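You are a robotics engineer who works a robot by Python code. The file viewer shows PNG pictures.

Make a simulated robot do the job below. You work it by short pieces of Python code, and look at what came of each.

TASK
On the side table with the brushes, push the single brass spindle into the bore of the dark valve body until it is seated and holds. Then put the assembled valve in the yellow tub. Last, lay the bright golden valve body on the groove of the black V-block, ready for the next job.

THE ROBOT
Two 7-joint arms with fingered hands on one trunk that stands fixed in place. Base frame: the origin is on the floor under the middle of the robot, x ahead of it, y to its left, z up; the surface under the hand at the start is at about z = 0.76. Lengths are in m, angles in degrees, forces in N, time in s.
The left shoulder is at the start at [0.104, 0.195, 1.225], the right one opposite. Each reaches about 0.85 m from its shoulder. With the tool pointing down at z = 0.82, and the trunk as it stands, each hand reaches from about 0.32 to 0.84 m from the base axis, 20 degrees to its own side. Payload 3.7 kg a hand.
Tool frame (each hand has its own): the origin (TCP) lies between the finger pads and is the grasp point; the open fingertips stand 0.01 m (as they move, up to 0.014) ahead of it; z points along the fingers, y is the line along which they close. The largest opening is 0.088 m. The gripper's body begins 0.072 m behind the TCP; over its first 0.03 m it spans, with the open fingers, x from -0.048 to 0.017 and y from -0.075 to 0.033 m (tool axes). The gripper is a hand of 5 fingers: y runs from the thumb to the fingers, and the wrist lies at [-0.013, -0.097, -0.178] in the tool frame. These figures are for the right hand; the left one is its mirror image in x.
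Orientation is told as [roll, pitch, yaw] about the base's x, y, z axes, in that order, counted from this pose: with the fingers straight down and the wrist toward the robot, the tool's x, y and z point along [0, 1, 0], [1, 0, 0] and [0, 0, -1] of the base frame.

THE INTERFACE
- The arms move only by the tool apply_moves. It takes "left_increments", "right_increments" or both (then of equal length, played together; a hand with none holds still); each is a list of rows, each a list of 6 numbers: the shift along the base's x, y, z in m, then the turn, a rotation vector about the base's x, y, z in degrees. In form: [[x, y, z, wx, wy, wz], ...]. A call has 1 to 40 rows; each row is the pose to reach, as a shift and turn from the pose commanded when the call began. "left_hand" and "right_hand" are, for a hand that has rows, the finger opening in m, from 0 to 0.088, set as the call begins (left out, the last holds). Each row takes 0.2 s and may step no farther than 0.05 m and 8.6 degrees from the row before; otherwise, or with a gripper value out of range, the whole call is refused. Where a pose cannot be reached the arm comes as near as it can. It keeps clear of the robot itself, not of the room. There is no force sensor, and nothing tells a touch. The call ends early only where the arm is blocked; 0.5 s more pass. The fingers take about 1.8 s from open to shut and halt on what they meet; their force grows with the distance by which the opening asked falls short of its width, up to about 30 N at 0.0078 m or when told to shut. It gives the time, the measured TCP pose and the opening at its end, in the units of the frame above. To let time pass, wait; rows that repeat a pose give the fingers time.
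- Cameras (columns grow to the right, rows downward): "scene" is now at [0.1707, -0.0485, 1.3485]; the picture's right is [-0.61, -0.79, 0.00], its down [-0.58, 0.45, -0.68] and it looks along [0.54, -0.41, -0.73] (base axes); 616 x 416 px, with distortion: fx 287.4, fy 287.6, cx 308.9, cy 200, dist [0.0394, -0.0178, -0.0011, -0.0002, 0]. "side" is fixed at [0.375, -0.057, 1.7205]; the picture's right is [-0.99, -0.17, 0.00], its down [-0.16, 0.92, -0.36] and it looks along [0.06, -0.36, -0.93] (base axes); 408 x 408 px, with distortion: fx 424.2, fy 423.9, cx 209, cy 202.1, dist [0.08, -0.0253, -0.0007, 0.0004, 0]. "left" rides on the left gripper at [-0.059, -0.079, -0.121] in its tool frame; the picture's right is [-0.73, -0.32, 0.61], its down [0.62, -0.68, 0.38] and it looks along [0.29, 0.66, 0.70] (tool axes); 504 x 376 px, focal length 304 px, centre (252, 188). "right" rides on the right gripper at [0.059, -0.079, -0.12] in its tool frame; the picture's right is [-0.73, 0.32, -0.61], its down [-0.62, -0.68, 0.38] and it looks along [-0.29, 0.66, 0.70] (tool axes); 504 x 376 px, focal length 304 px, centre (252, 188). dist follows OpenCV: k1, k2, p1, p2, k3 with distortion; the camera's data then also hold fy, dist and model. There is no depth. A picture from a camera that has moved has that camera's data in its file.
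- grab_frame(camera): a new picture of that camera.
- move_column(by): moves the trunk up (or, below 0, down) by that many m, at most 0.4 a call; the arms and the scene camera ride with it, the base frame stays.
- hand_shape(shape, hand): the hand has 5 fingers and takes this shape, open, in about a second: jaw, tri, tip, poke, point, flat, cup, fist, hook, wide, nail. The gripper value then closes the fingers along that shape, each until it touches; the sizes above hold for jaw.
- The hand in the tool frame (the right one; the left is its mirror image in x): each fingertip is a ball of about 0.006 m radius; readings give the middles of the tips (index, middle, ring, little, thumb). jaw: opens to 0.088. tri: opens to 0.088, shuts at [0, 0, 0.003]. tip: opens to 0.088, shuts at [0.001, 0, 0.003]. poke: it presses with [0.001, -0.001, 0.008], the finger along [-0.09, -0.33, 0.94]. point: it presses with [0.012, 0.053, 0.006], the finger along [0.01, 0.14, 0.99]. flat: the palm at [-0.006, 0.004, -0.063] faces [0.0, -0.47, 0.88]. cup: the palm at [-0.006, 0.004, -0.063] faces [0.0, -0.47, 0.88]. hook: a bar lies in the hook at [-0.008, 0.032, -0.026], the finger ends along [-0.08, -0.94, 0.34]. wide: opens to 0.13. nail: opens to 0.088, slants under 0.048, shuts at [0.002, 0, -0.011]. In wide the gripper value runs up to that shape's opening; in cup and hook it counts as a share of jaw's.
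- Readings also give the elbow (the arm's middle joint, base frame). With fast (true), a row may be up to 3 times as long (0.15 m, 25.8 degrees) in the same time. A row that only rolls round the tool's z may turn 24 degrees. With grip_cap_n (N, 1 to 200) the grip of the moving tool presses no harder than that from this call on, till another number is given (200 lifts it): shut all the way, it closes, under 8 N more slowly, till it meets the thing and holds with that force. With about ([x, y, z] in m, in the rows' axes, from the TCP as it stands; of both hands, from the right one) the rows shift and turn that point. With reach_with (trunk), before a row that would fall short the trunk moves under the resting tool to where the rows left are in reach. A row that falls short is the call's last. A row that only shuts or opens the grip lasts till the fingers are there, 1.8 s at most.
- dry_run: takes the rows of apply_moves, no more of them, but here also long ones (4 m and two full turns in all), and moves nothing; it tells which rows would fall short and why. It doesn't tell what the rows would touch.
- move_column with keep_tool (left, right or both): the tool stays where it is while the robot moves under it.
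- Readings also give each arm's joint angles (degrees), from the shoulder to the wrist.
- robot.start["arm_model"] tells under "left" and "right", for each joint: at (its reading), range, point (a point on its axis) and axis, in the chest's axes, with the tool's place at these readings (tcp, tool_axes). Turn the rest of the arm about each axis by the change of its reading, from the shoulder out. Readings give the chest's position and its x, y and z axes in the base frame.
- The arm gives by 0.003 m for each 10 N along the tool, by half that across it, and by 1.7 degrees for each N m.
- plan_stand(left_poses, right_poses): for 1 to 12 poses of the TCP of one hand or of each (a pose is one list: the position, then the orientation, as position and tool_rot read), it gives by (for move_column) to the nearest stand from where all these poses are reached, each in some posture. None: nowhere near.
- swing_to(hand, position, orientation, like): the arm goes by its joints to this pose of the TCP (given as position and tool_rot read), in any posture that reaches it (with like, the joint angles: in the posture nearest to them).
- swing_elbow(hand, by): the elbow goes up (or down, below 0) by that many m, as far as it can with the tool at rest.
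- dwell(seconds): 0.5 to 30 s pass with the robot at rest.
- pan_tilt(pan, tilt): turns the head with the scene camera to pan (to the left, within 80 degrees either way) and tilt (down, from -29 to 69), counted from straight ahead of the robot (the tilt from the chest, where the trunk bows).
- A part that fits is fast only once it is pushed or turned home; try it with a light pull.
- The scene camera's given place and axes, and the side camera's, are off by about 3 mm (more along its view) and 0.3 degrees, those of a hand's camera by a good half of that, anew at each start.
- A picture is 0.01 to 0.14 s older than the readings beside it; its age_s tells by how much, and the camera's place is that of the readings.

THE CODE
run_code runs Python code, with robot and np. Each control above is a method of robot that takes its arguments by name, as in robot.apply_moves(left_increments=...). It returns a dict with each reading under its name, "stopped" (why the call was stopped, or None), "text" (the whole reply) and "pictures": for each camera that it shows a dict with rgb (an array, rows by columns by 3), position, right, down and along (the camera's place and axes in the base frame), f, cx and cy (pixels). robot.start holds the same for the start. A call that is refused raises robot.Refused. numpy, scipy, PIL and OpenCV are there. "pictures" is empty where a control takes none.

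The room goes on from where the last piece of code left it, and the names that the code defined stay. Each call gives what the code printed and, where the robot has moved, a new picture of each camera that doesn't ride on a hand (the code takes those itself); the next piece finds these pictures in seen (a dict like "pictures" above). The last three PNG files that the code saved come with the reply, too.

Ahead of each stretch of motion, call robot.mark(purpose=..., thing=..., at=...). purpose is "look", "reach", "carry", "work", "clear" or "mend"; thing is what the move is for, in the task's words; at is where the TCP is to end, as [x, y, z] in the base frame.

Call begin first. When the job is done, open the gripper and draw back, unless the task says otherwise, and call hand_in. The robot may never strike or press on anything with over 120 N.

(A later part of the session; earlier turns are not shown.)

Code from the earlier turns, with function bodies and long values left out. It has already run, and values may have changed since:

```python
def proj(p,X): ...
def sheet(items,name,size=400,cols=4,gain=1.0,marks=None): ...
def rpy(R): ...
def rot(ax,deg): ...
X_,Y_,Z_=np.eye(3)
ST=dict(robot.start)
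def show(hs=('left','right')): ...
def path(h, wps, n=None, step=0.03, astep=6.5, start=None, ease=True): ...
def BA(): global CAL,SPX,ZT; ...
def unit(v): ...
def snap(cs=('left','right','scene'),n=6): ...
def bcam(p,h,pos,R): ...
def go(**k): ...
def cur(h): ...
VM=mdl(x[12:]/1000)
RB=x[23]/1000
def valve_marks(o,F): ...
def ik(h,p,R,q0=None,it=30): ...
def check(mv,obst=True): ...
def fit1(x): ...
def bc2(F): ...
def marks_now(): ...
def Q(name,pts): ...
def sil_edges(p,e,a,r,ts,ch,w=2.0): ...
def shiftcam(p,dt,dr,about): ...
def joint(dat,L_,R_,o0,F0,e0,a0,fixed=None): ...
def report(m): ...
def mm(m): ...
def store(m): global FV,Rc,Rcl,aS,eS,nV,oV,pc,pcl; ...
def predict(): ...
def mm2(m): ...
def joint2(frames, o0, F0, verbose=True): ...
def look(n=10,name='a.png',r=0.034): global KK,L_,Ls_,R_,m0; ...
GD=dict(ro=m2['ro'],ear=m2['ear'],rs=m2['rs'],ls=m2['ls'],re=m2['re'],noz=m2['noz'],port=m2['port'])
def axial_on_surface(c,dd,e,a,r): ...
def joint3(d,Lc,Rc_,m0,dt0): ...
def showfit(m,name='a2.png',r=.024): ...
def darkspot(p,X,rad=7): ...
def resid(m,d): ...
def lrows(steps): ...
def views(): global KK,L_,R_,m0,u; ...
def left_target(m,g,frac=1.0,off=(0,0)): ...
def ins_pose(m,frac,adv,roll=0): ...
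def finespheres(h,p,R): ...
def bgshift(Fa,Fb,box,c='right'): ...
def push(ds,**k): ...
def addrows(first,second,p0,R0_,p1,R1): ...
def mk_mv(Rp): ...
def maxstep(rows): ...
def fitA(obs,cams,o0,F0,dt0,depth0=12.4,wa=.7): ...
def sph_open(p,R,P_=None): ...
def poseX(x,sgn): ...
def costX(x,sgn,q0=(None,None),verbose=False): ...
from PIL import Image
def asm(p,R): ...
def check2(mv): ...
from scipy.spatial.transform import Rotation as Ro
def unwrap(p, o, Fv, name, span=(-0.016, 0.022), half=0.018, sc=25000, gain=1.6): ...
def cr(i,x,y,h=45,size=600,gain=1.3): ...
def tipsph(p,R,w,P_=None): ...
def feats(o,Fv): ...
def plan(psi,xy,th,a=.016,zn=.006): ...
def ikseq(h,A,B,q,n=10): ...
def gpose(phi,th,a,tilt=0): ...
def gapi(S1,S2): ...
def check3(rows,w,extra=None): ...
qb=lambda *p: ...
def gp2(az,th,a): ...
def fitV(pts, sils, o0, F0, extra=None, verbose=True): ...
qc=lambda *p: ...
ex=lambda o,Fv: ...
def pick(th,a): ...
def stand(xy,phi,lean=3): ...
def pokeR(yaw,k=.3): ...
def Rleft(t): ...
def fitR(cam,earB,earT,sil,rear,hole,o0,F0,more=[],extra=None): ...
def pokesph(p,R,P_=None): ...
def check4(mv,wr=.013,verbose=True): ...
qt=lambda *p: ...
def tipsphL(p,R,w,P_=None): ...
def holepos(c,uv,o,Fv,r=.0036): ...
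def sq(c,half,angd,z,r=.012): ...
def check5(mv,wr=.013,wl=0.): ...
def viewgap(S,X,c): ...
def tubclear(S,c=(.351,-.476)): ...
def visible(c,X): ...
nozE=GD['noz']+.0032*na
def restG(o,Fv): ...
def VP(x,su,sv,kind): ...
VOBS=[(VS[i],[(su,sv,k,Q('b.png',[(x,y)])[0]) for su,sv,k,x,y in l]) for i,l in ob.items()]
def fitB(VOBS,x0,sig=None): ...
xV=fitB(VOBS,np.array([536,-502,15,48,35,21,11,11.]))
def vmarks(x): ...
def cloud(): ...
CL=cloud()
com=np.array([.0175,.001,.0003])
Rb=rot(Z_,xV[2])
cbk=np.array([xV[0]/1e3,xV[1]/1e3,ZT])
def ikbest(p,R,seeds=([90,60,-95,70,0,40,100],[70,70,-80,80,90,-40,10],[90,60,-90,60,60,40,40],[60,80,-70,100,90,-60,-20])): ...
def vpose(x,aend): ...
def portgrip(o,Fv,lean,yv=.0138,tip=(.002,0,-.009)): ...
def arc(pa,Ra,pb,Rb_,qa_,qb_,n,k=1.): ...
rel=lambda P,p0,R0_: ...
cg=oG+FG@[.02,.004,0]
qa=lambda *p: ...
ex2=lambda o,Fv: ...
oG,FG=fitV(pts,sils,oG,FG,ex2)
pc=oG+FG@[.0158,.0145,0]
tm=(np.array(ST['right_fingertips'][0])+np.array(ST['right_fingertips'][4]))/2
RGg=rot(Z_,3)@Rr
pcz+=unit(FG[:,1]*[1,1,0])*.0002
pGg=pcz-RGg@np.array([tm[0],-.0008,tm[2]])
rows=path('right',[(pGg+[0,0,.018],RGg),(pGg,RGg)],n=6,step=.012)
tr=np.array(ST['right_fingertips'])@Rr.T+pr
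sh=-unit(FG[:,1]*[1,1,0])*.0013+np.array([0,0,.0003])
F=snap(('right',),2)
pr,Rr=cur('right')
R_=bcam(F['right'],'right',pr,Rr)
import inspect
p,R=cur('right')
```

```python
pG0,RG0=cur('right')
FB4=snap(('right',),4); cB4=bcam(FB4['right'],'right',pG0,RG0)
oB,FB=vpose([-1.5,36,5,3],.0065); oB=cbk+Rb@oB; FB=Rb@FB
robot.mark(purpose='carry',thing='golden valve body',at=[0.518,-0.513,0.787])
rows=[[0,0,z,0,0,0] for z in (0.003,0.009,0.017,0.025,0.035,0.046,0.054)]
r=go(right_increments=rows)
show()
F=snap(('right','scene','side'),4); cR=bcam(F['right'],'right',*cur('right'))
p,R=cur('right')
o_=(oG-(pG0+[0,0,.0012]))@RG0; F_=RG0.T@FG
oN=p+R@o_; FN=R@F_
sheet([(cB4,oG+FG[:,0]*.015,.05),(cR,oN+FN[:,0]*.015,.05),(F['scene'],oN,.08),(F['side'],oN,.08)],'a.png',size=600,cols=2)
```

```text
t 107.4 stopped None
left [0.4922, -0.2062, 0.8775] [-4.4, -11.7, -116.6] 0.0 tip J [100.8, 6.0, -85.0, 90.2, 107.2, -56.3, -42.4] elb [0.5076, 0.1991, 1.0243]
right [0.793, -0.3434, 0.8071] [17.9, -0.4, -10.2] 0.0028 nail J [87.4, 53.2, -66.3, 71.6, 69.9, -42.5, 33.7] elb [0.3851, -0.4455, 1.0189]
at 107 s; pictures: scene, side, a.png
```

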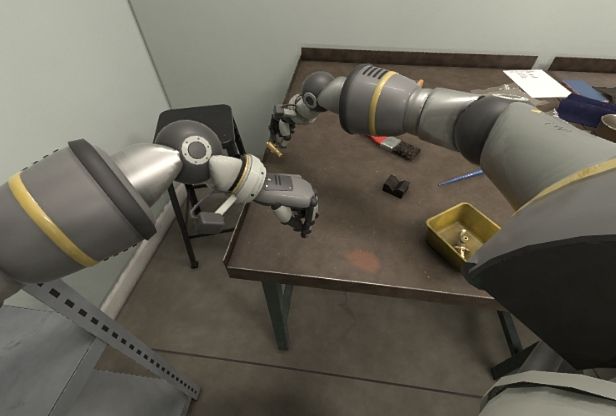

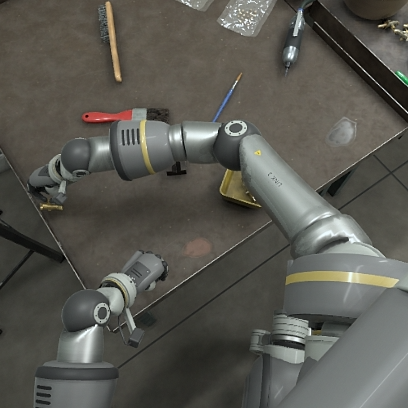

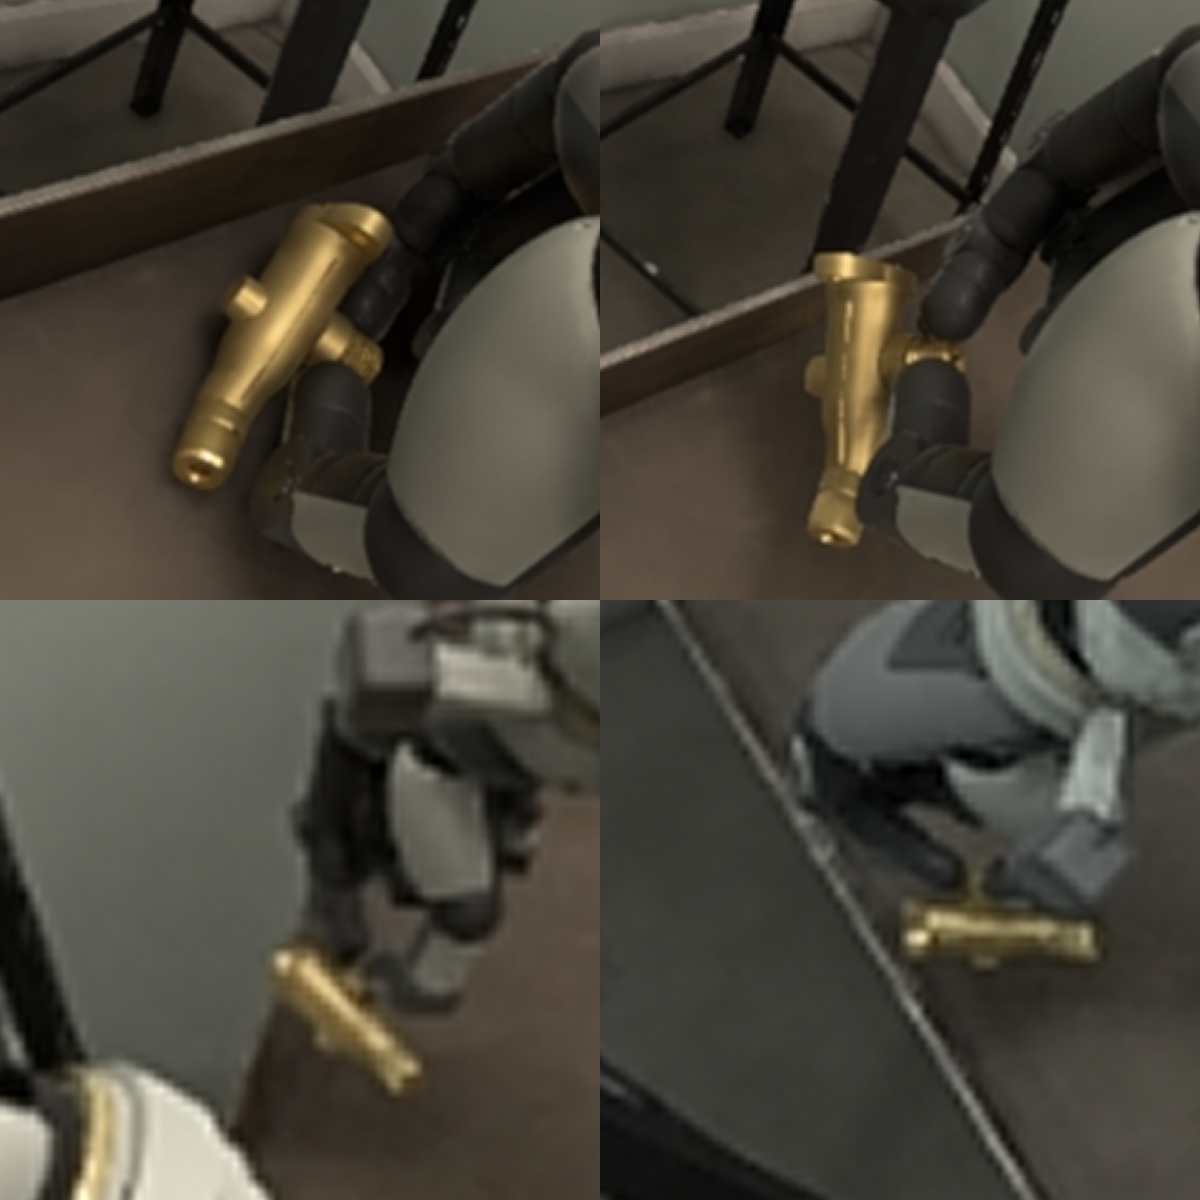

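```python
F2=snap(('right','scene','side','left'),4); cL2,cR2=bc2(F2)
sheet([(cR,oN+FN[:,0]*.015,.04),(cR2,oN+FN[:,0]*.015,.04),(F2['scene'],oN+FN[:,0]*.015,.05),(F2['side'],oN+FN[:,0]*.015,.05)],'a.png',size=700,cols=2,gain=1.3)
print(proj(cL2,oN))
Image.fromarray(cL2['rgb']).save('b.png')
print(F2['right'].keys())
```

```text
[[-25.523  531.0492]]
dict_keys(['position', 'right', 'down', 'along', 'f', 'cx', 'cy', 'age_s', 'rgb', 'raw'])
at 107 s; pictures: a.png, b.png
```

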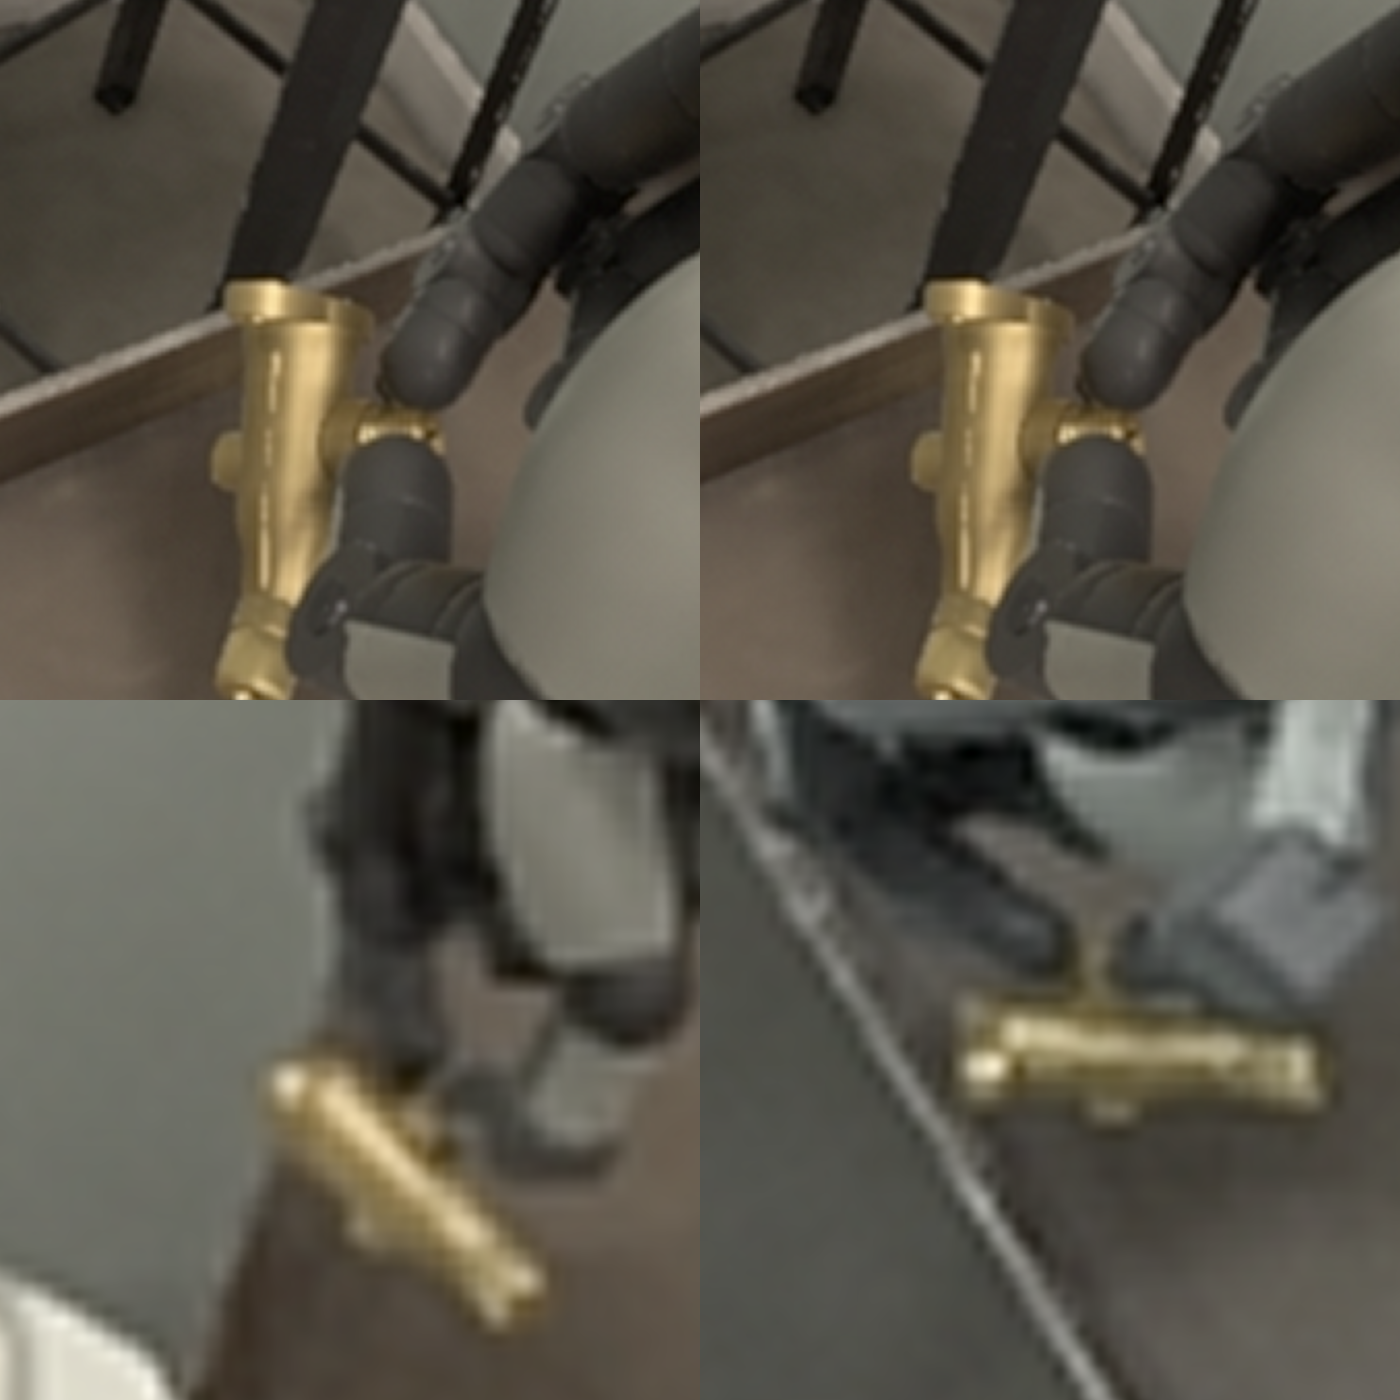

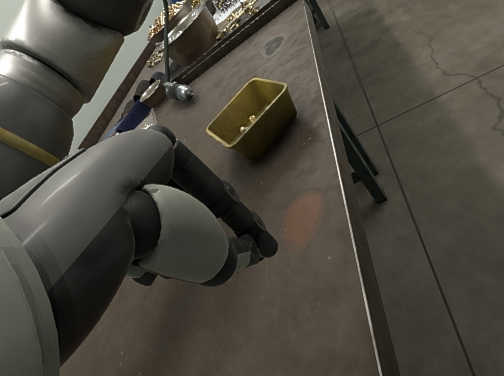

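```python
Xc=oN+FN[:,0]*.02+np.array([0,0,-.008])
sheet([(cR2,Xc,.036)],'a.png',size=1100,cols=1,gain=1.2)
sheet([(F2['scene'],Xc,.045),(F2['side'],Xc,.045)],'b.png',size=700,cols=2,gain=1.1)
print(nozE,VM,RB,com)
```

```text
[0.0458 0.0006 0.0058] {'bore': array([0., 0., 0.]), 'earT': array([0.   , 0.   , 0.011]), 'earB': array([-0.   , -0.   , -0.011]), 'boss': array([ 0.02  , -0.0084,  0.0001]), 'port': array([0.015 , 0.0149, 0.0014]), 'noz': array([0.0428, 0.0006, 0.0046])} 0.006486230987726039 [0.0175 0.001  0.0003]
at 107 s; pictures: a.png, b.png
```

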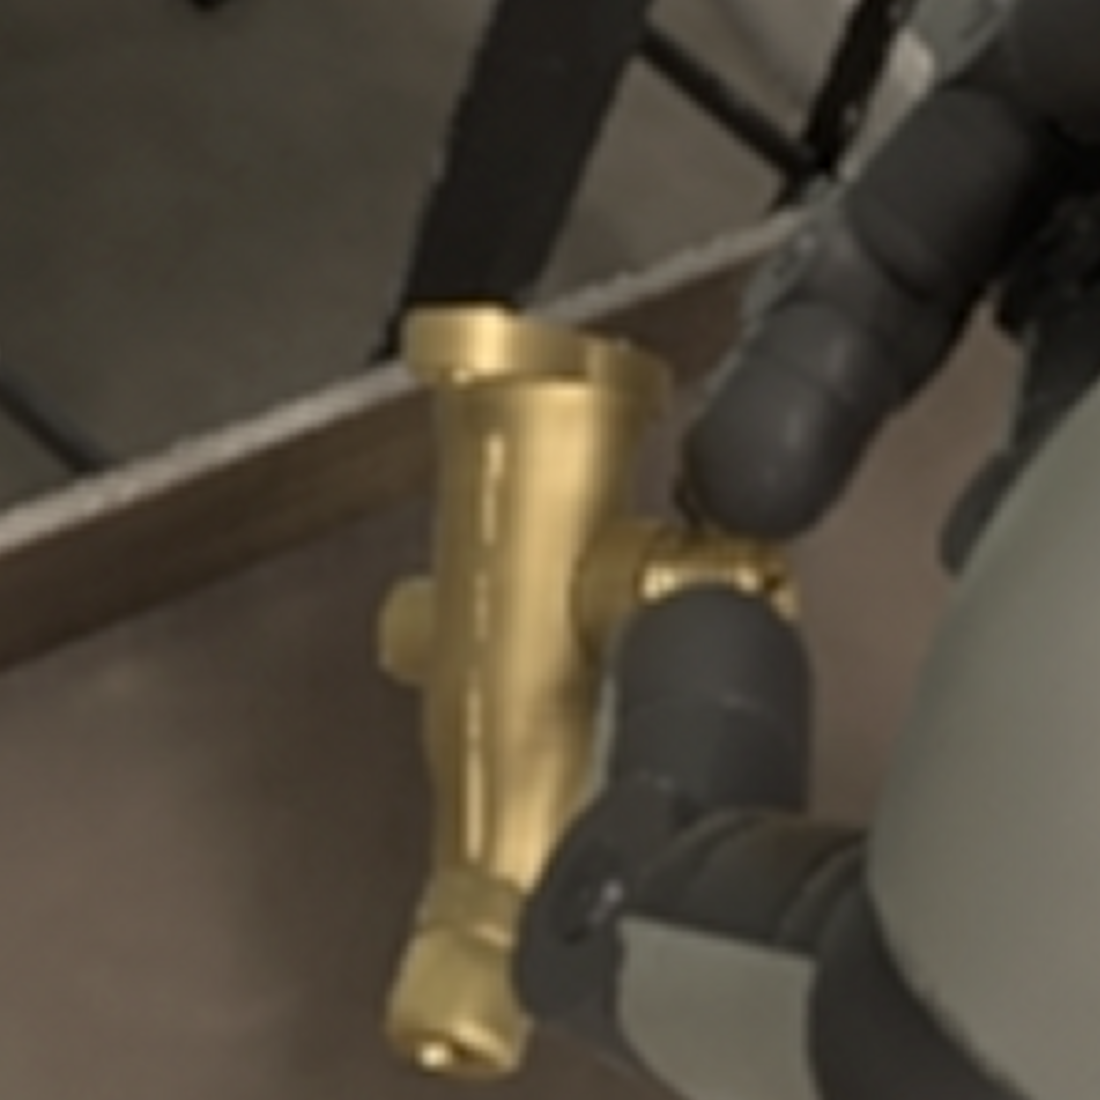

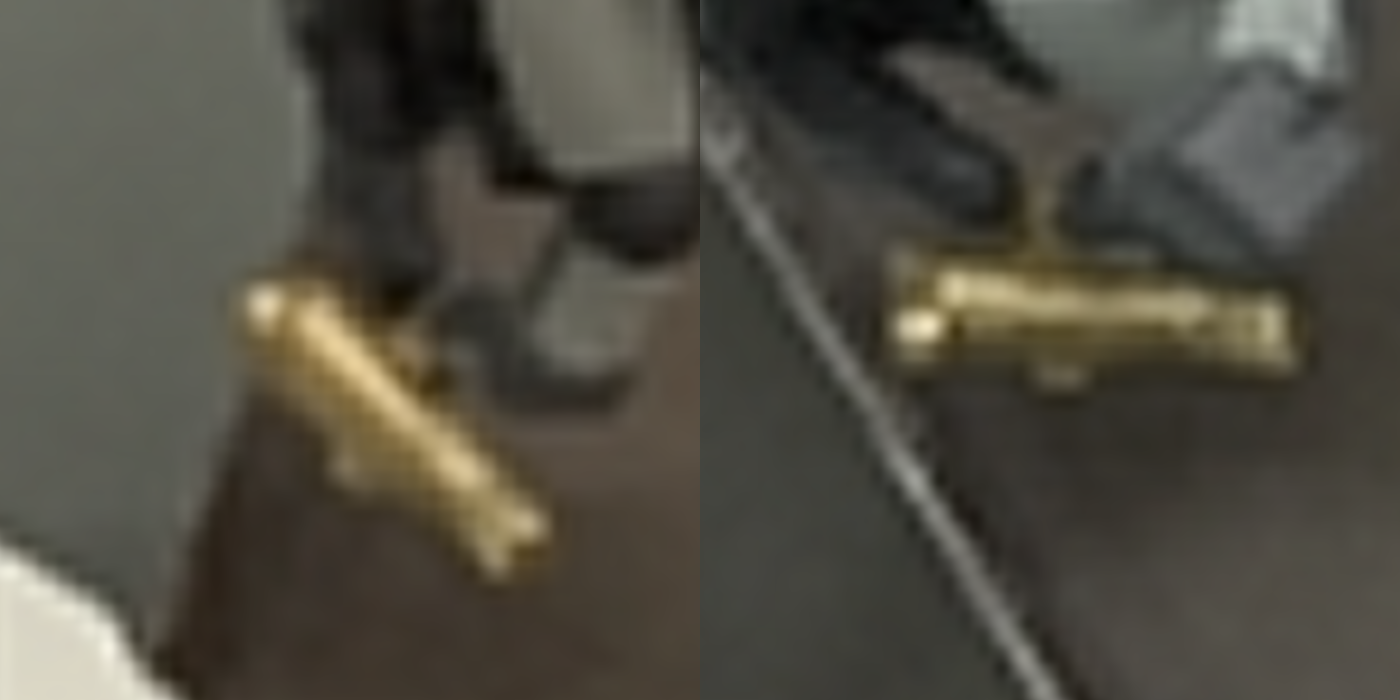

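```python
A=Q('a.png',[(440,1052),(775,590),(385,630),(445,335),(437,450),(630,470),(432,560),(425,700),(595,720)])
pts=[(cR2,A[0],nozE,.4),(cR2,A[1],GD['port'],.8),(cR2,A[2],[.02,-.0088,0],1.),(cR2,A[3],[.0018,0,.0143],1.)]
sils=[(cR2,A[4],RB,.4),(cR2,A[5],RB,.4),(cR2,A[6],RB,.4),(cR2,A[7],RB,.5)]
B=Q('b.png',[(525,555),(345,475),(260,295),(1290,335),(1062,378),(915,335)])
pts2=[(F2['scene'],B[0],nozE,3.),(F2['scene'],B[1],[.02,-.0088,0],3.),(F2['scene'],B[2],[.0018,0,.0143],3.),(F2['side'],B[3],nozE,3.),(F2['side'],B[4],[.02,-.0088,0],3.),(F2['side'],B[5],[.0018,0,.0143],3.)]
F0=rot(FN[:,0],35)@FN
oH,FH=fitV(pts,sils,oN+[0,0,-.008],F0)
print(oH,FH)
oH2,FH2=fitV(pts+pts2,sils,oH,FH)
print(oH2,FH2)
p,R=cur('right')
for o,Fv in((oH,FH),(oH2,FH2)):
    print('tool',(o-p)@R,(R.T@Fv).round(3),'port pinch',(o+Fv@[.016,.014,0]-p)@R)
sheet([(cR2,Xc,.036),(F2['scene'],Xc,.045),(F2['side'],Xc,.045)],'c.png',size=600,cols=3,gain=1.2,marks=valve_marks(oH,FH))
print(r['text'])
```

```text
rms 0.53 x [ -2.7   9.5  -6.6 -22.9  -5.9  23.4] sd [1.3 0.6 3.4 3.3 5.  1.1]
[ 0.4  0.   0.3  0.1  1.4  0.1 -0.1 -0.   0.7  0.2 -0.5 -1.5 -0.   0.
 -0.  -0.  -0.   0. ]
[ 0.8062 -0.3265  0.8121] [[-0.8949 -0.0616 -0.442 ]
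 [-0.2273 -0.7894  0.5703]
 [-0.3841  0.6108  0.6924]]
rms 1.03 x [-0.3  0.1  0.8  1.9 -0.4  0.8] sd [1.1 0.5 2.8 2.9 4.2 1.5]
[ 0.8  0.   0.7  0.2  1.3 -0.1  0.3 -0.1 -0.8 -0.9 -0.8 -0.6 -1.   0.
  0.9  2.6  1.   2.5  1.   2.6  0.8 -0.1 -0.4 -1.4 -0.   0.   0.   0.
 -0.   0. ]
[ 0.8059 -0.3265  0.8129] [[-0.8892 -0.0542 -0.4543]
 [-0.2268 -0.8103  0.5404]
 [-0.3974  0.5836  0.7082]]
tool [0.018  0.0104 0.0018] [[-0.483 -0.56   0.673]
 [-0.84   0.08  -0.536]
 [ 0.247 -0.824 -0.509]] port pinch [ 0.0025 -0.0019 -0.0058]
tool [0.0183 0.0101 0.001 ] [[-0.486 -0.587  0.648]
 [-0.835  0.091 -0.543]
 [ 0.26  -0.804 -0.534]] port pinch [ 0.0023 -0.0019 -0.0061]
time_s: 107.4
left_position: [0.4922, -0.2062, 0.8775]
left_tool_rot: [-4.4, -11.7, -116.6]
left_grip_width: 0.0
left_shape: tip
left_fingertips: [[-0.0039, -0.0025, 0.0005], [0.0072, -0.0018, -0.0495], [0.0212, -0.0039, -0.0551], [0.0305, -0.0054, -0.0591], [0.0052, 0.0003, 0.0]]
left_joint angles: [100.8, 6.0, -85.0, 90.2, 107.2, -56.3, -42.4]
left_elbow: [0.5076, 0.1991, 1.0243]
right_position: [0.793, -0.3434, 0.8071]
right_tool_rot: [17.9, -0.4, -10.2]
right_grip_width: 0.0028
right_shape: nail
right_fingertips: [[0.0032, 0.006, -0.01], [-0.0077, -0.0029, -0.0442], [-0.0202, -0.0052, -0.0511], [-0.031, -0.0057, -0.0555], [0.0019, -0.0105, -0.0112]]
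right_joint angles: [87.4, 53.2, -66.3, 71.6, 69.9, -42.5, 33.7]
right_elbow: [0.3851, -0.4455, 1.0189]
right joints allow a turn about the tool's z of: [100.0, -60.0]
trunk travel left (down, up): [-0.144, 0.272]
chest position: [0.1693, 0.0005, 1.1285]
chest axes: [[0.8839, 0.0, -0.4676], [0.0, 1.0, 0.0], [0.4676, 0.0, 0.8839]]
head pan, tilt: [-37.5, 47.1]
at 107 s; pictures: c.png
```

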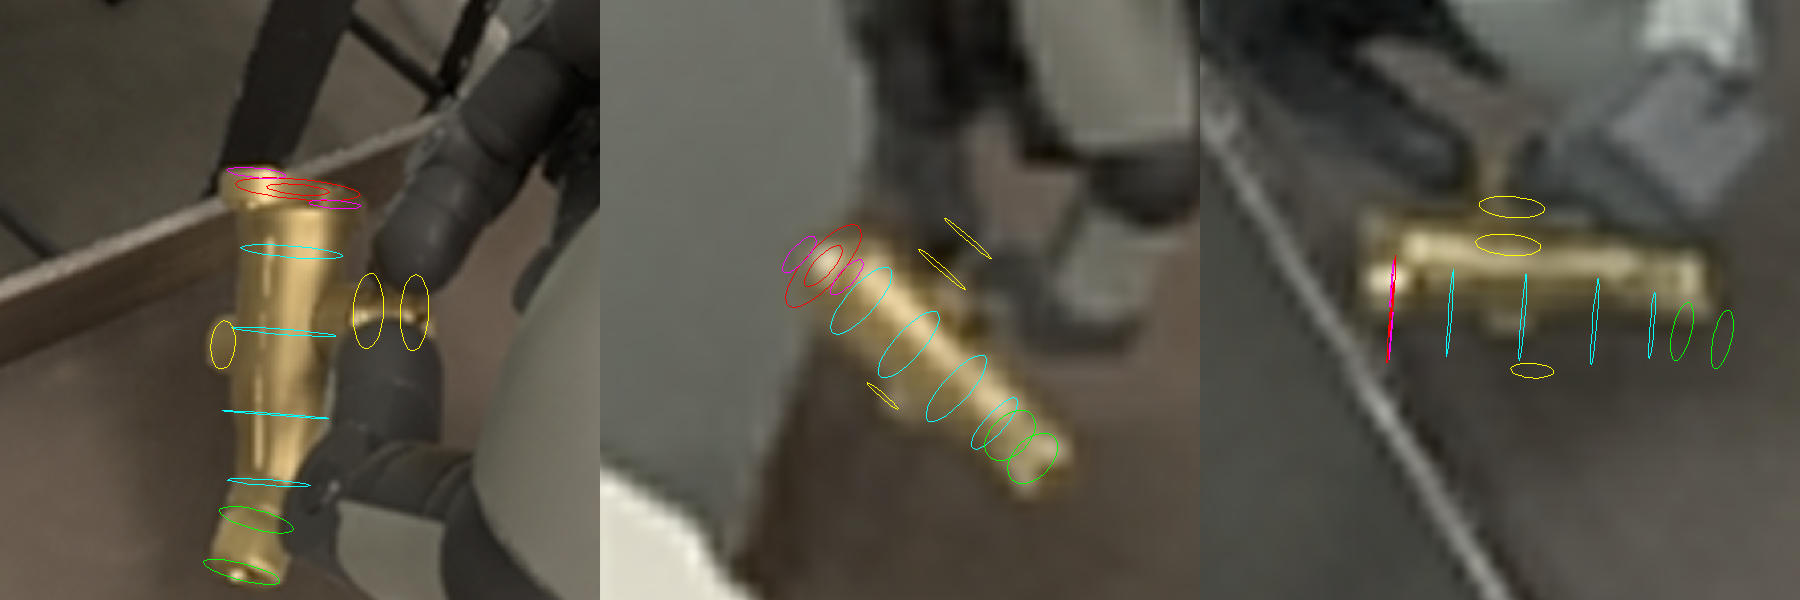

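```python
p,R=cur('right')
oH3,FH3=fitV(pts,sils,oH,FH,extra=lambda o,Fv:[((((o+Fv@[.016,.0145,0]-p)@R)[2]+.0075)*1e3)/2., (((o+Fv@[.016,.0145,0]-p)@R)[1]+.0022)*1e3/1.])
o_=(oH3-p)@R; F_=R.T@FH3; print(o_,F_)
oB,FB=vpose([-1.5,38,5,3],.0065); oB=cbk+Rb@oB; FB=Rb@FB
RB_=FB@F_.T; pB=oB-RB_@o_
print(pB,rpy(RB_),'turn',np.degrees(Ro.from_matrix(RB_@R.T).magnitude()), 'toolz',RB_[:,2])
pHv=pB+[0,0,.022]
rows=path('right',[(pHv+[0,0,.004],RB_)],n=17)
rows[-1][2]-=.004; rows[-2][2]-=.003; rows[-3][2]-=.001
q=None
for a in rows:
    P=p+a[:3]; Rr=Ro.from_rotvec(a[3:],degrees=True).as_matrix()@R
    q,e,m,PP=ik('right',P,Rr,q,8); V=P+(o_+CL@F_.T)@Rr.T
    print(P.round(3),'low %.3f'%V[:,2].min(),'port el %.0f'%np.degrees(np.arcsin((Rr@F_)[2,1])),q.round(),round(e,4),PP[3].round(2))
print(maxstep(rows))
print([l for l in robot.dry_run(right_increments=rows)['text'].split('\n') if 'fingertips' not in l])
for tp in ([0.0032,0.006,-0.01],[0.0019,-0.0105,-0.0112]): print(((pB+RB_@tp-cbk)@Rb*1e3).round(1))
```

```text
rms 0.51 x [-0.3  0.1  0.9 -0.2 -0.7  0. ] sd [0.7 0.5 1.9 3.  3.9 1.5]
[ 0.4  0.1  0.4  0.   1.4 -0.  -0.3 -0.1  0.7  0.  -0.5 -1.5  0.3 -0.
 -0.   0.   0.  -0.  -0.   0. ]
[0.0184 0.0101 0.0009] [[-0.4872 -0.5584  0.6714]
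 [-0.835   0.0729 -0.5453]
 [ 0.2556 -0.8263 -0.5018]]
[ 0.5221 -0.5119  0.7833] [ 10.1649  25.342  -94.9607] turn 86.32063350545955 toolz [ 0.2123  0.4045 -0.8896]
[ 0.786 -0.346  0.808] low 0.795 port el 37 [ 87.  54. -66.  73.  69. -43.  37.] 0.0 [ 0.38 -0.45  1.02]
[ 0.775 -0.354  0.808] low 0.796 port el 37 [ 86.  57. -66.  76.  66. -44.  43.] 0.0 [ 0.37 -0.46  1.02]
[ 0.758 -0.364  0.808] low 0.796 port el 36 [ 85.  60. -66.  81.  63. -46.  52.] 0.0 [ 0.35 -0.47  1.03]
[ 0.739 -0.376  0.808] low 0.797 port el 35 [ 84.  63. -66.  85.  61. -48.  60.] 0.0 [ 0.34 -0.48  1.03]
[ 0.721 -0.387  0.808] low 0.798 port el 35 [ 83.  66. -66.  88.  59. -50.  68.] 0.0 [ 0.32 -0.49  1.04]
[ 0.702 -0.399  0.809] low 0.799 port el 34 [ 81.  69. -65.  92.  58. -52.  74.] 0.0 [ 0.31 -0.5   1.04]
[ 0.684 -0.41   0.809] low 0.799 port el 34 [ 80.  72. -65.  94.  58. -54.  81.] 0.0 [ 0.3  -0.5   1.05]
[ 0.665 -0.422  0.809] low 0.798 port el 34 [ 79.  75. -65.  97.  58. -56.  87.] 0.0 [ 0.28 -0.51  1.06]
[ 0.647 -0.434  0.809] low 0.798 port el 34 [ 78.  77. -65.  99.  58. -58.  92.] 0.0 [ 0.27 -0.51  1.06]
[ 0.629 -0.445  0.809] low 0.798 port el 34 [ 77.  80. -65. 101.  59. -59.  97.] 0.0 [ 0.26 -0.52  1.07]
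[ 0.61  -0.457  0.809] low 0.797 port el 35 [ 76.  83. -65. 102.  61. -61. 102.] 0.0 [ 0.25 -0.52  1.08]
[ 0.592 -0.468  0.809] low 0.797 port el 35 [ 75.  85. -66. 104.  62. -62. 106.] 0.0 [ 0.24 -0.52  1.09]
[ 0.573 -0.48   0.809] low 0.796 port el 36 [ 75.  88. -66. 105.  64. -63. 110.] 0.0 [ 0.23 -0.53  1.1 ]
[ 0.555 -0.491  0.809] low 0.796 port el 36 [ 74.  90. -66. 105.  67. -63. 114.] 0.0 [ 0.21 -0.53  1.11]
[ 0.539 -0.502  0.808] low 0.794 port el 37 [ 73.  92. -67. 106.  69. -64. 117.] 0.0 [ 0.21 -0.53  1.12]
[ 0.528 -0.509  0.806] low 0.792 port el 38 [ 73.  93. -68. 106.  70. -64. 119.] 0.0 [ 0.2  -0.53  1.12]
[ 0.522 -0.512  0.805] low 0.791 port el 38 [ 73.  94. -68. 106.  71. -64. 120.] 0.0 [ 0.2  -0.53  1.12]
(np.float64(0.022), np.float64(5.9))
['every row is in reach']
[-15.7 -18.5  30.5]
[-11.9  -4.5  38.4]
at 107 s; pictures: scene, side
```

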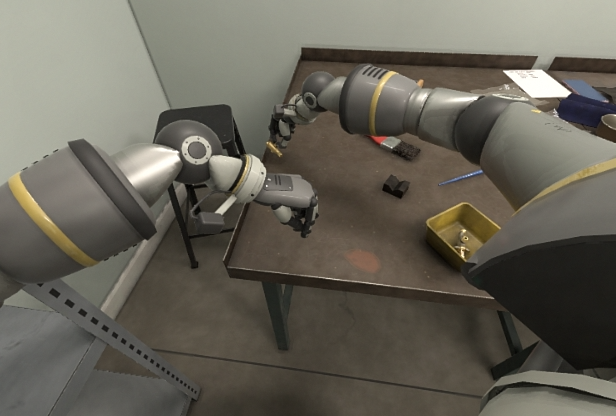

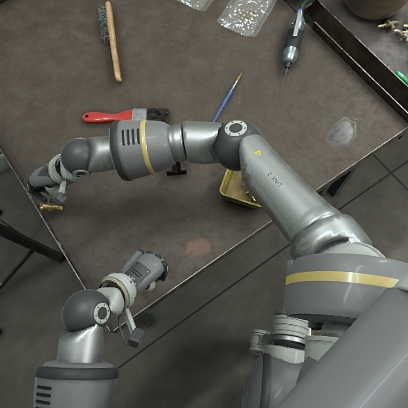

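```python
pHv=pB+[0,0,.025]
rows=path('right',[(pHv,RB_)],n=17)
for i,a in enumerate(rows):
    t=(i+1)/17; a[2]+=float(.009*np.sin(np.pi*t**1.6))
robot.mark(purpose='carry',thing='golden valve body',at=[float(v) for v in pB])
r=go(right_increments=rows); show()
F3=snap(('right','scene','side','left'),4); cL3,cR3=bc2(F3)
p,R=cur('right'); oN=p+R@o_; FN=R@F_; Xc=oN+FN[:,0]*.02+[0,0,-.012]
sheet([(cR3,Xc,.05),(cL3,Xc,.05),(F3['scene'],Xc,.05),(F3['side'],Xc,.05)],'a.png',size=700,cols=2,gain=1.4)
sheet([(cR3,Xc,.05),(cL3,Xc,.05),(F3['scene'],Xc,.05),(F3['side'],Xc,.05)],'b.png',size=700,cols=2,gain=1.4,marks=valve_marks(oN,FN)+vmarks(xV))
```

```text
t 111.3 stopped None
left [0.4921, -0.2062, 0.8776] [-4.4, -11.7, -116.6] 0.0 tip J [100.8, 6.0, -85.0, 90.2, 107.2, -56.3, -42.4] elb [0.5076, 0.1991, 1.0243]
right [0.5225, -0.5112, 0.8077] [10.1, 25.4, -95.2] 0.0027 nail J [70.9, 94.4, -65.8, 106.1, 71.2, -64.0, 119.8] elb [0.1977, -0.527, 1.1265]
at 111 s; pictures: scene, side, a.png, b.png
```

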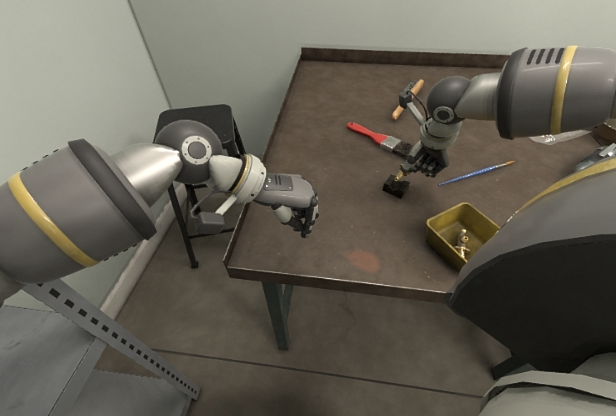

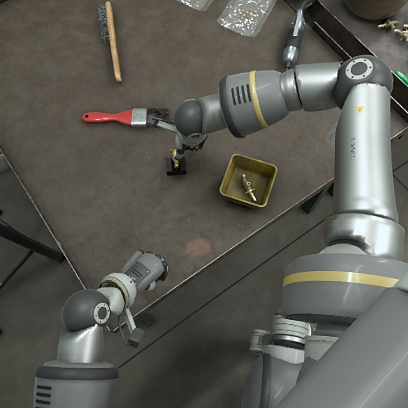

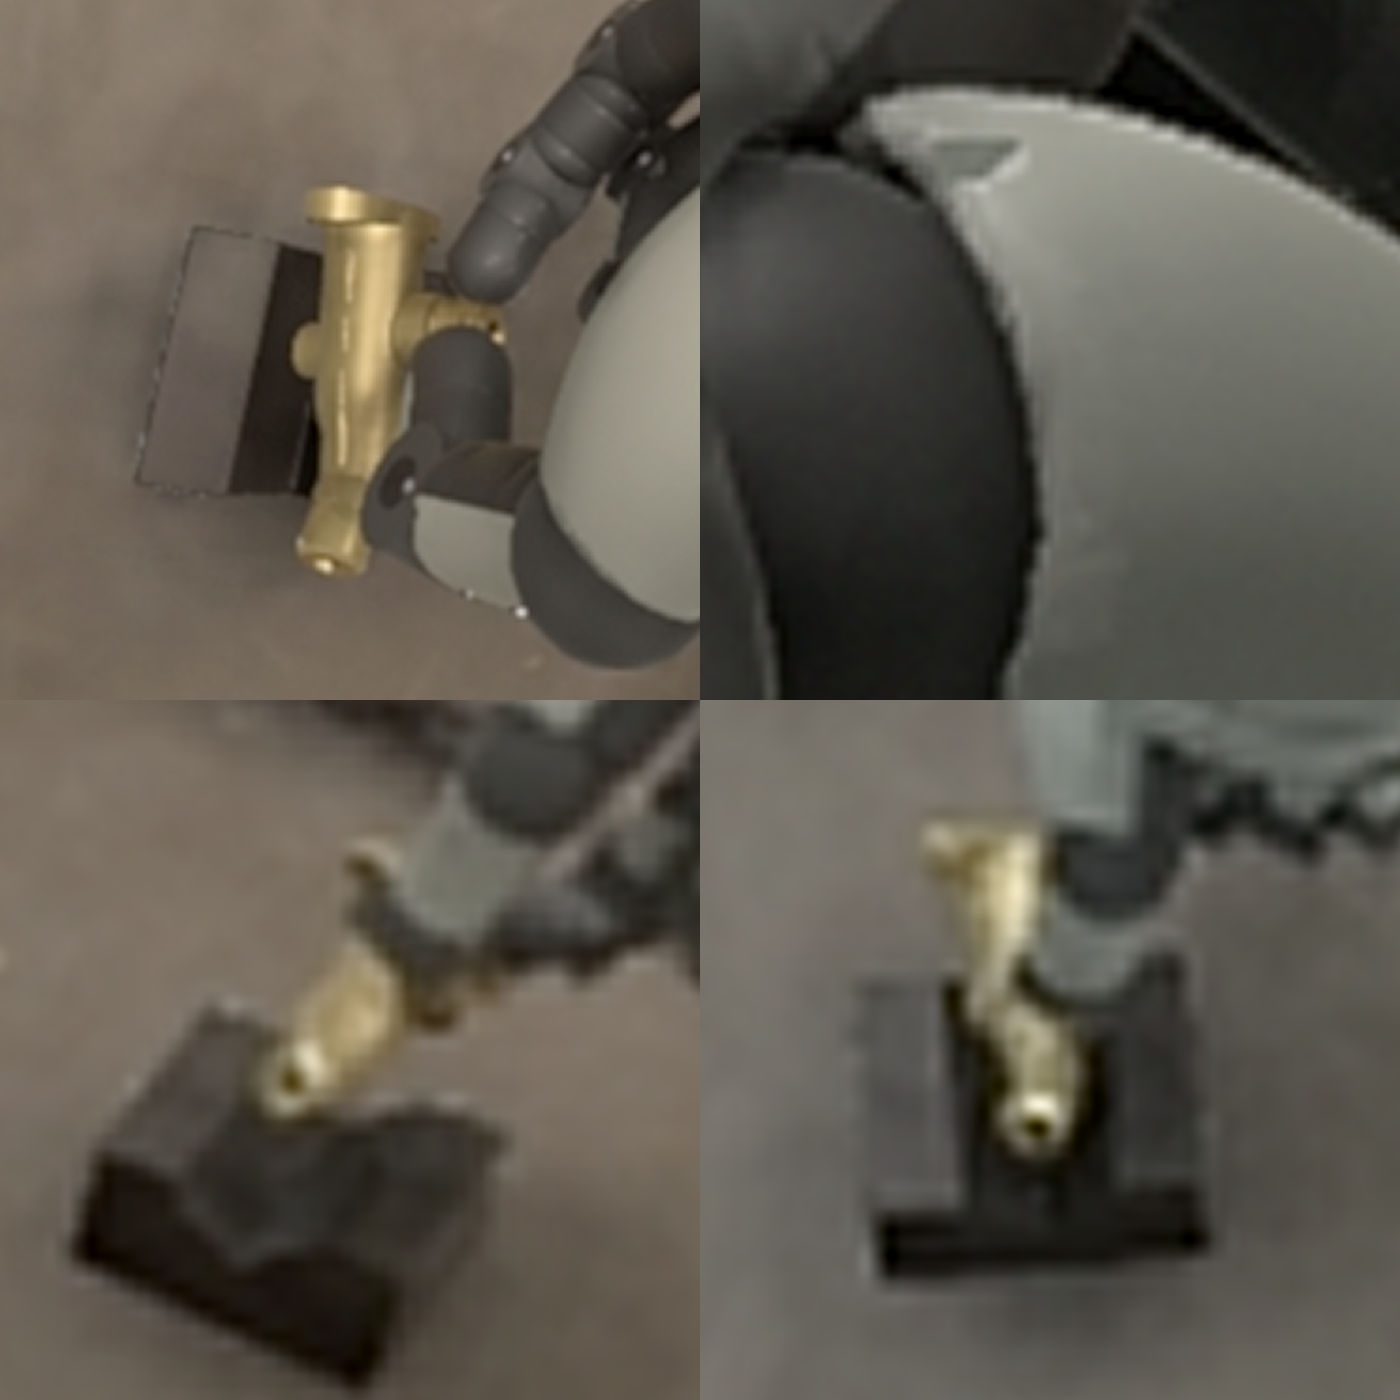

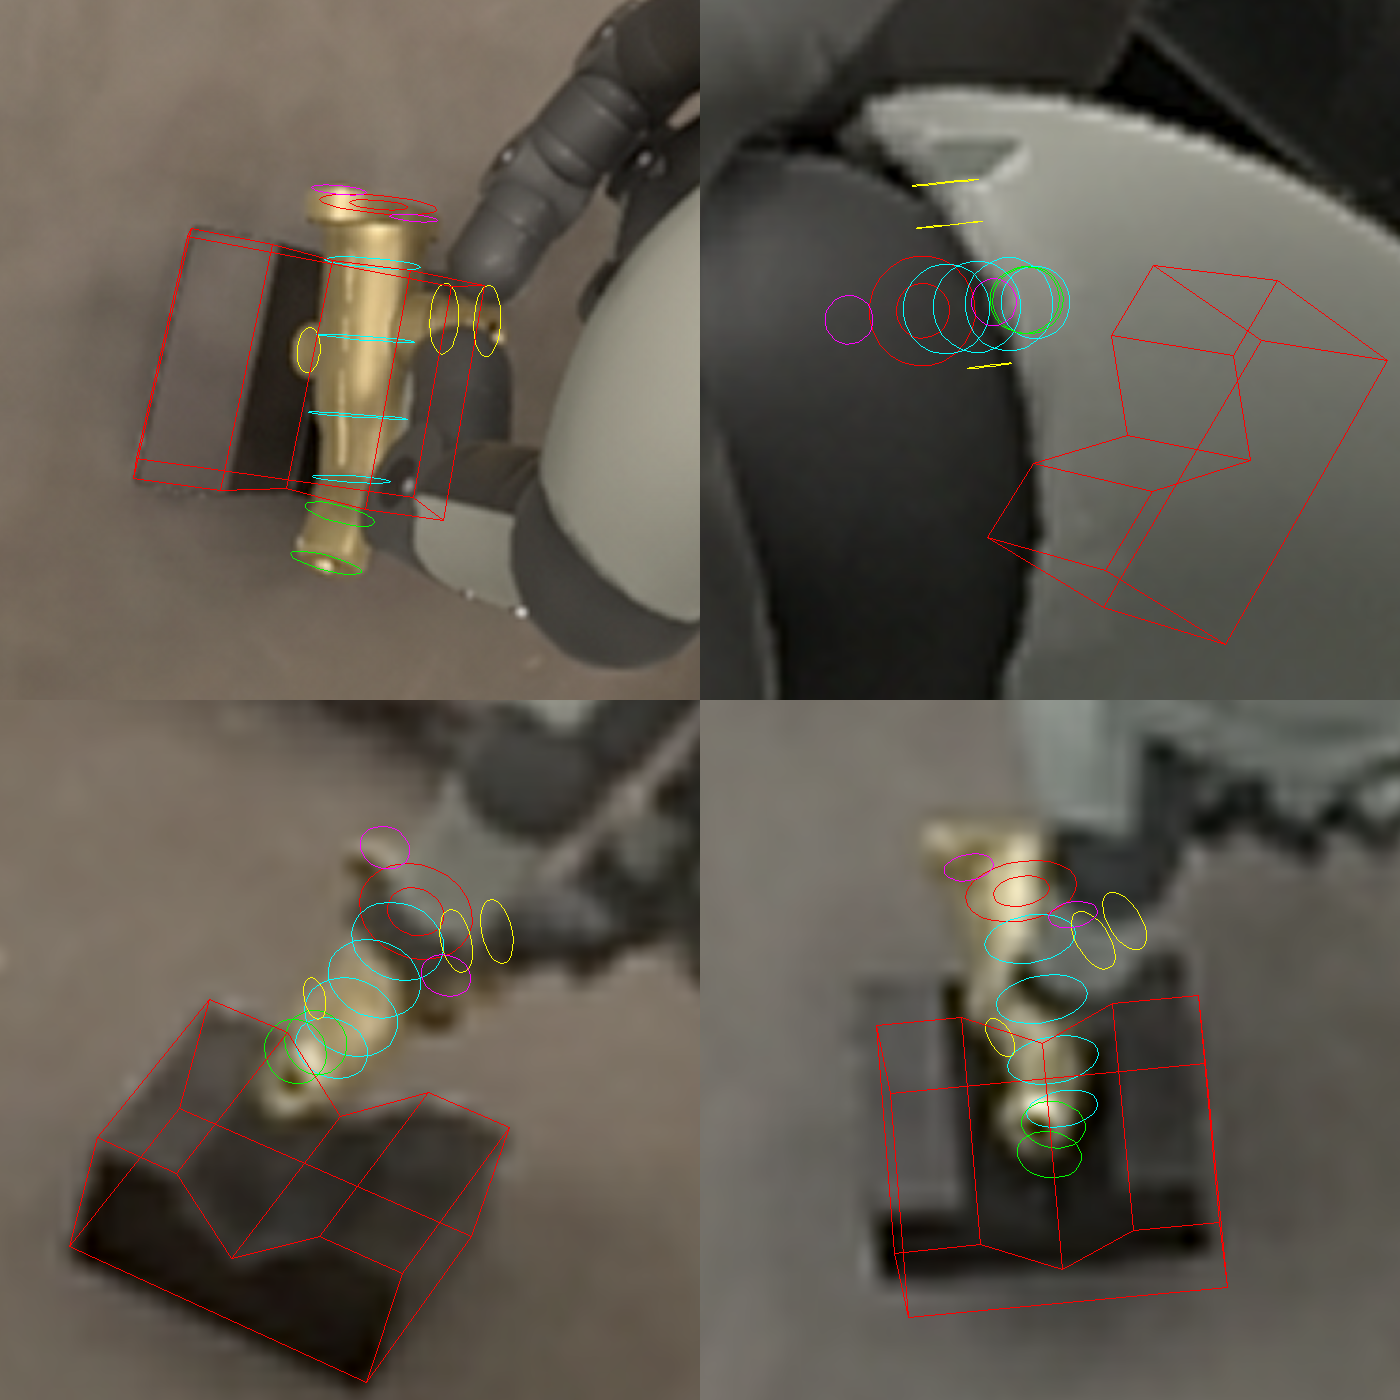

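```python
sheet([(cR3,Xc,.04)],'a.png',size=1100,cols=1,gain=1.5)
sheet([(F3['scene'],Xc,.045),(F3['side'],Xc,.045)],'b.png',size=800,cols=2,gain=1.5)
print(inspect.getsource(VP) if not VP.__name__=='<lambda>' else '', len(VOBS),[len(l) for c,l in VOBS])
```

```text
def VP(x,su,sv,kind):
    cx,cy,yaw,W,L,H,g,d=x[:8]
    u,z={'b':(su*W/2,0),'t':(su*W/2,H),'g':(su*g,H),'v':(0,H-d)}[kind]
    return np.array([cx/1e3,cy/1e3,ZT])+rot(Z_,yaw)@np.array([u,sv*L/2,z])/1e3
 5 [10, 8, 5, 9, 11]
at 111 s; pictures: a.png, b.png
```

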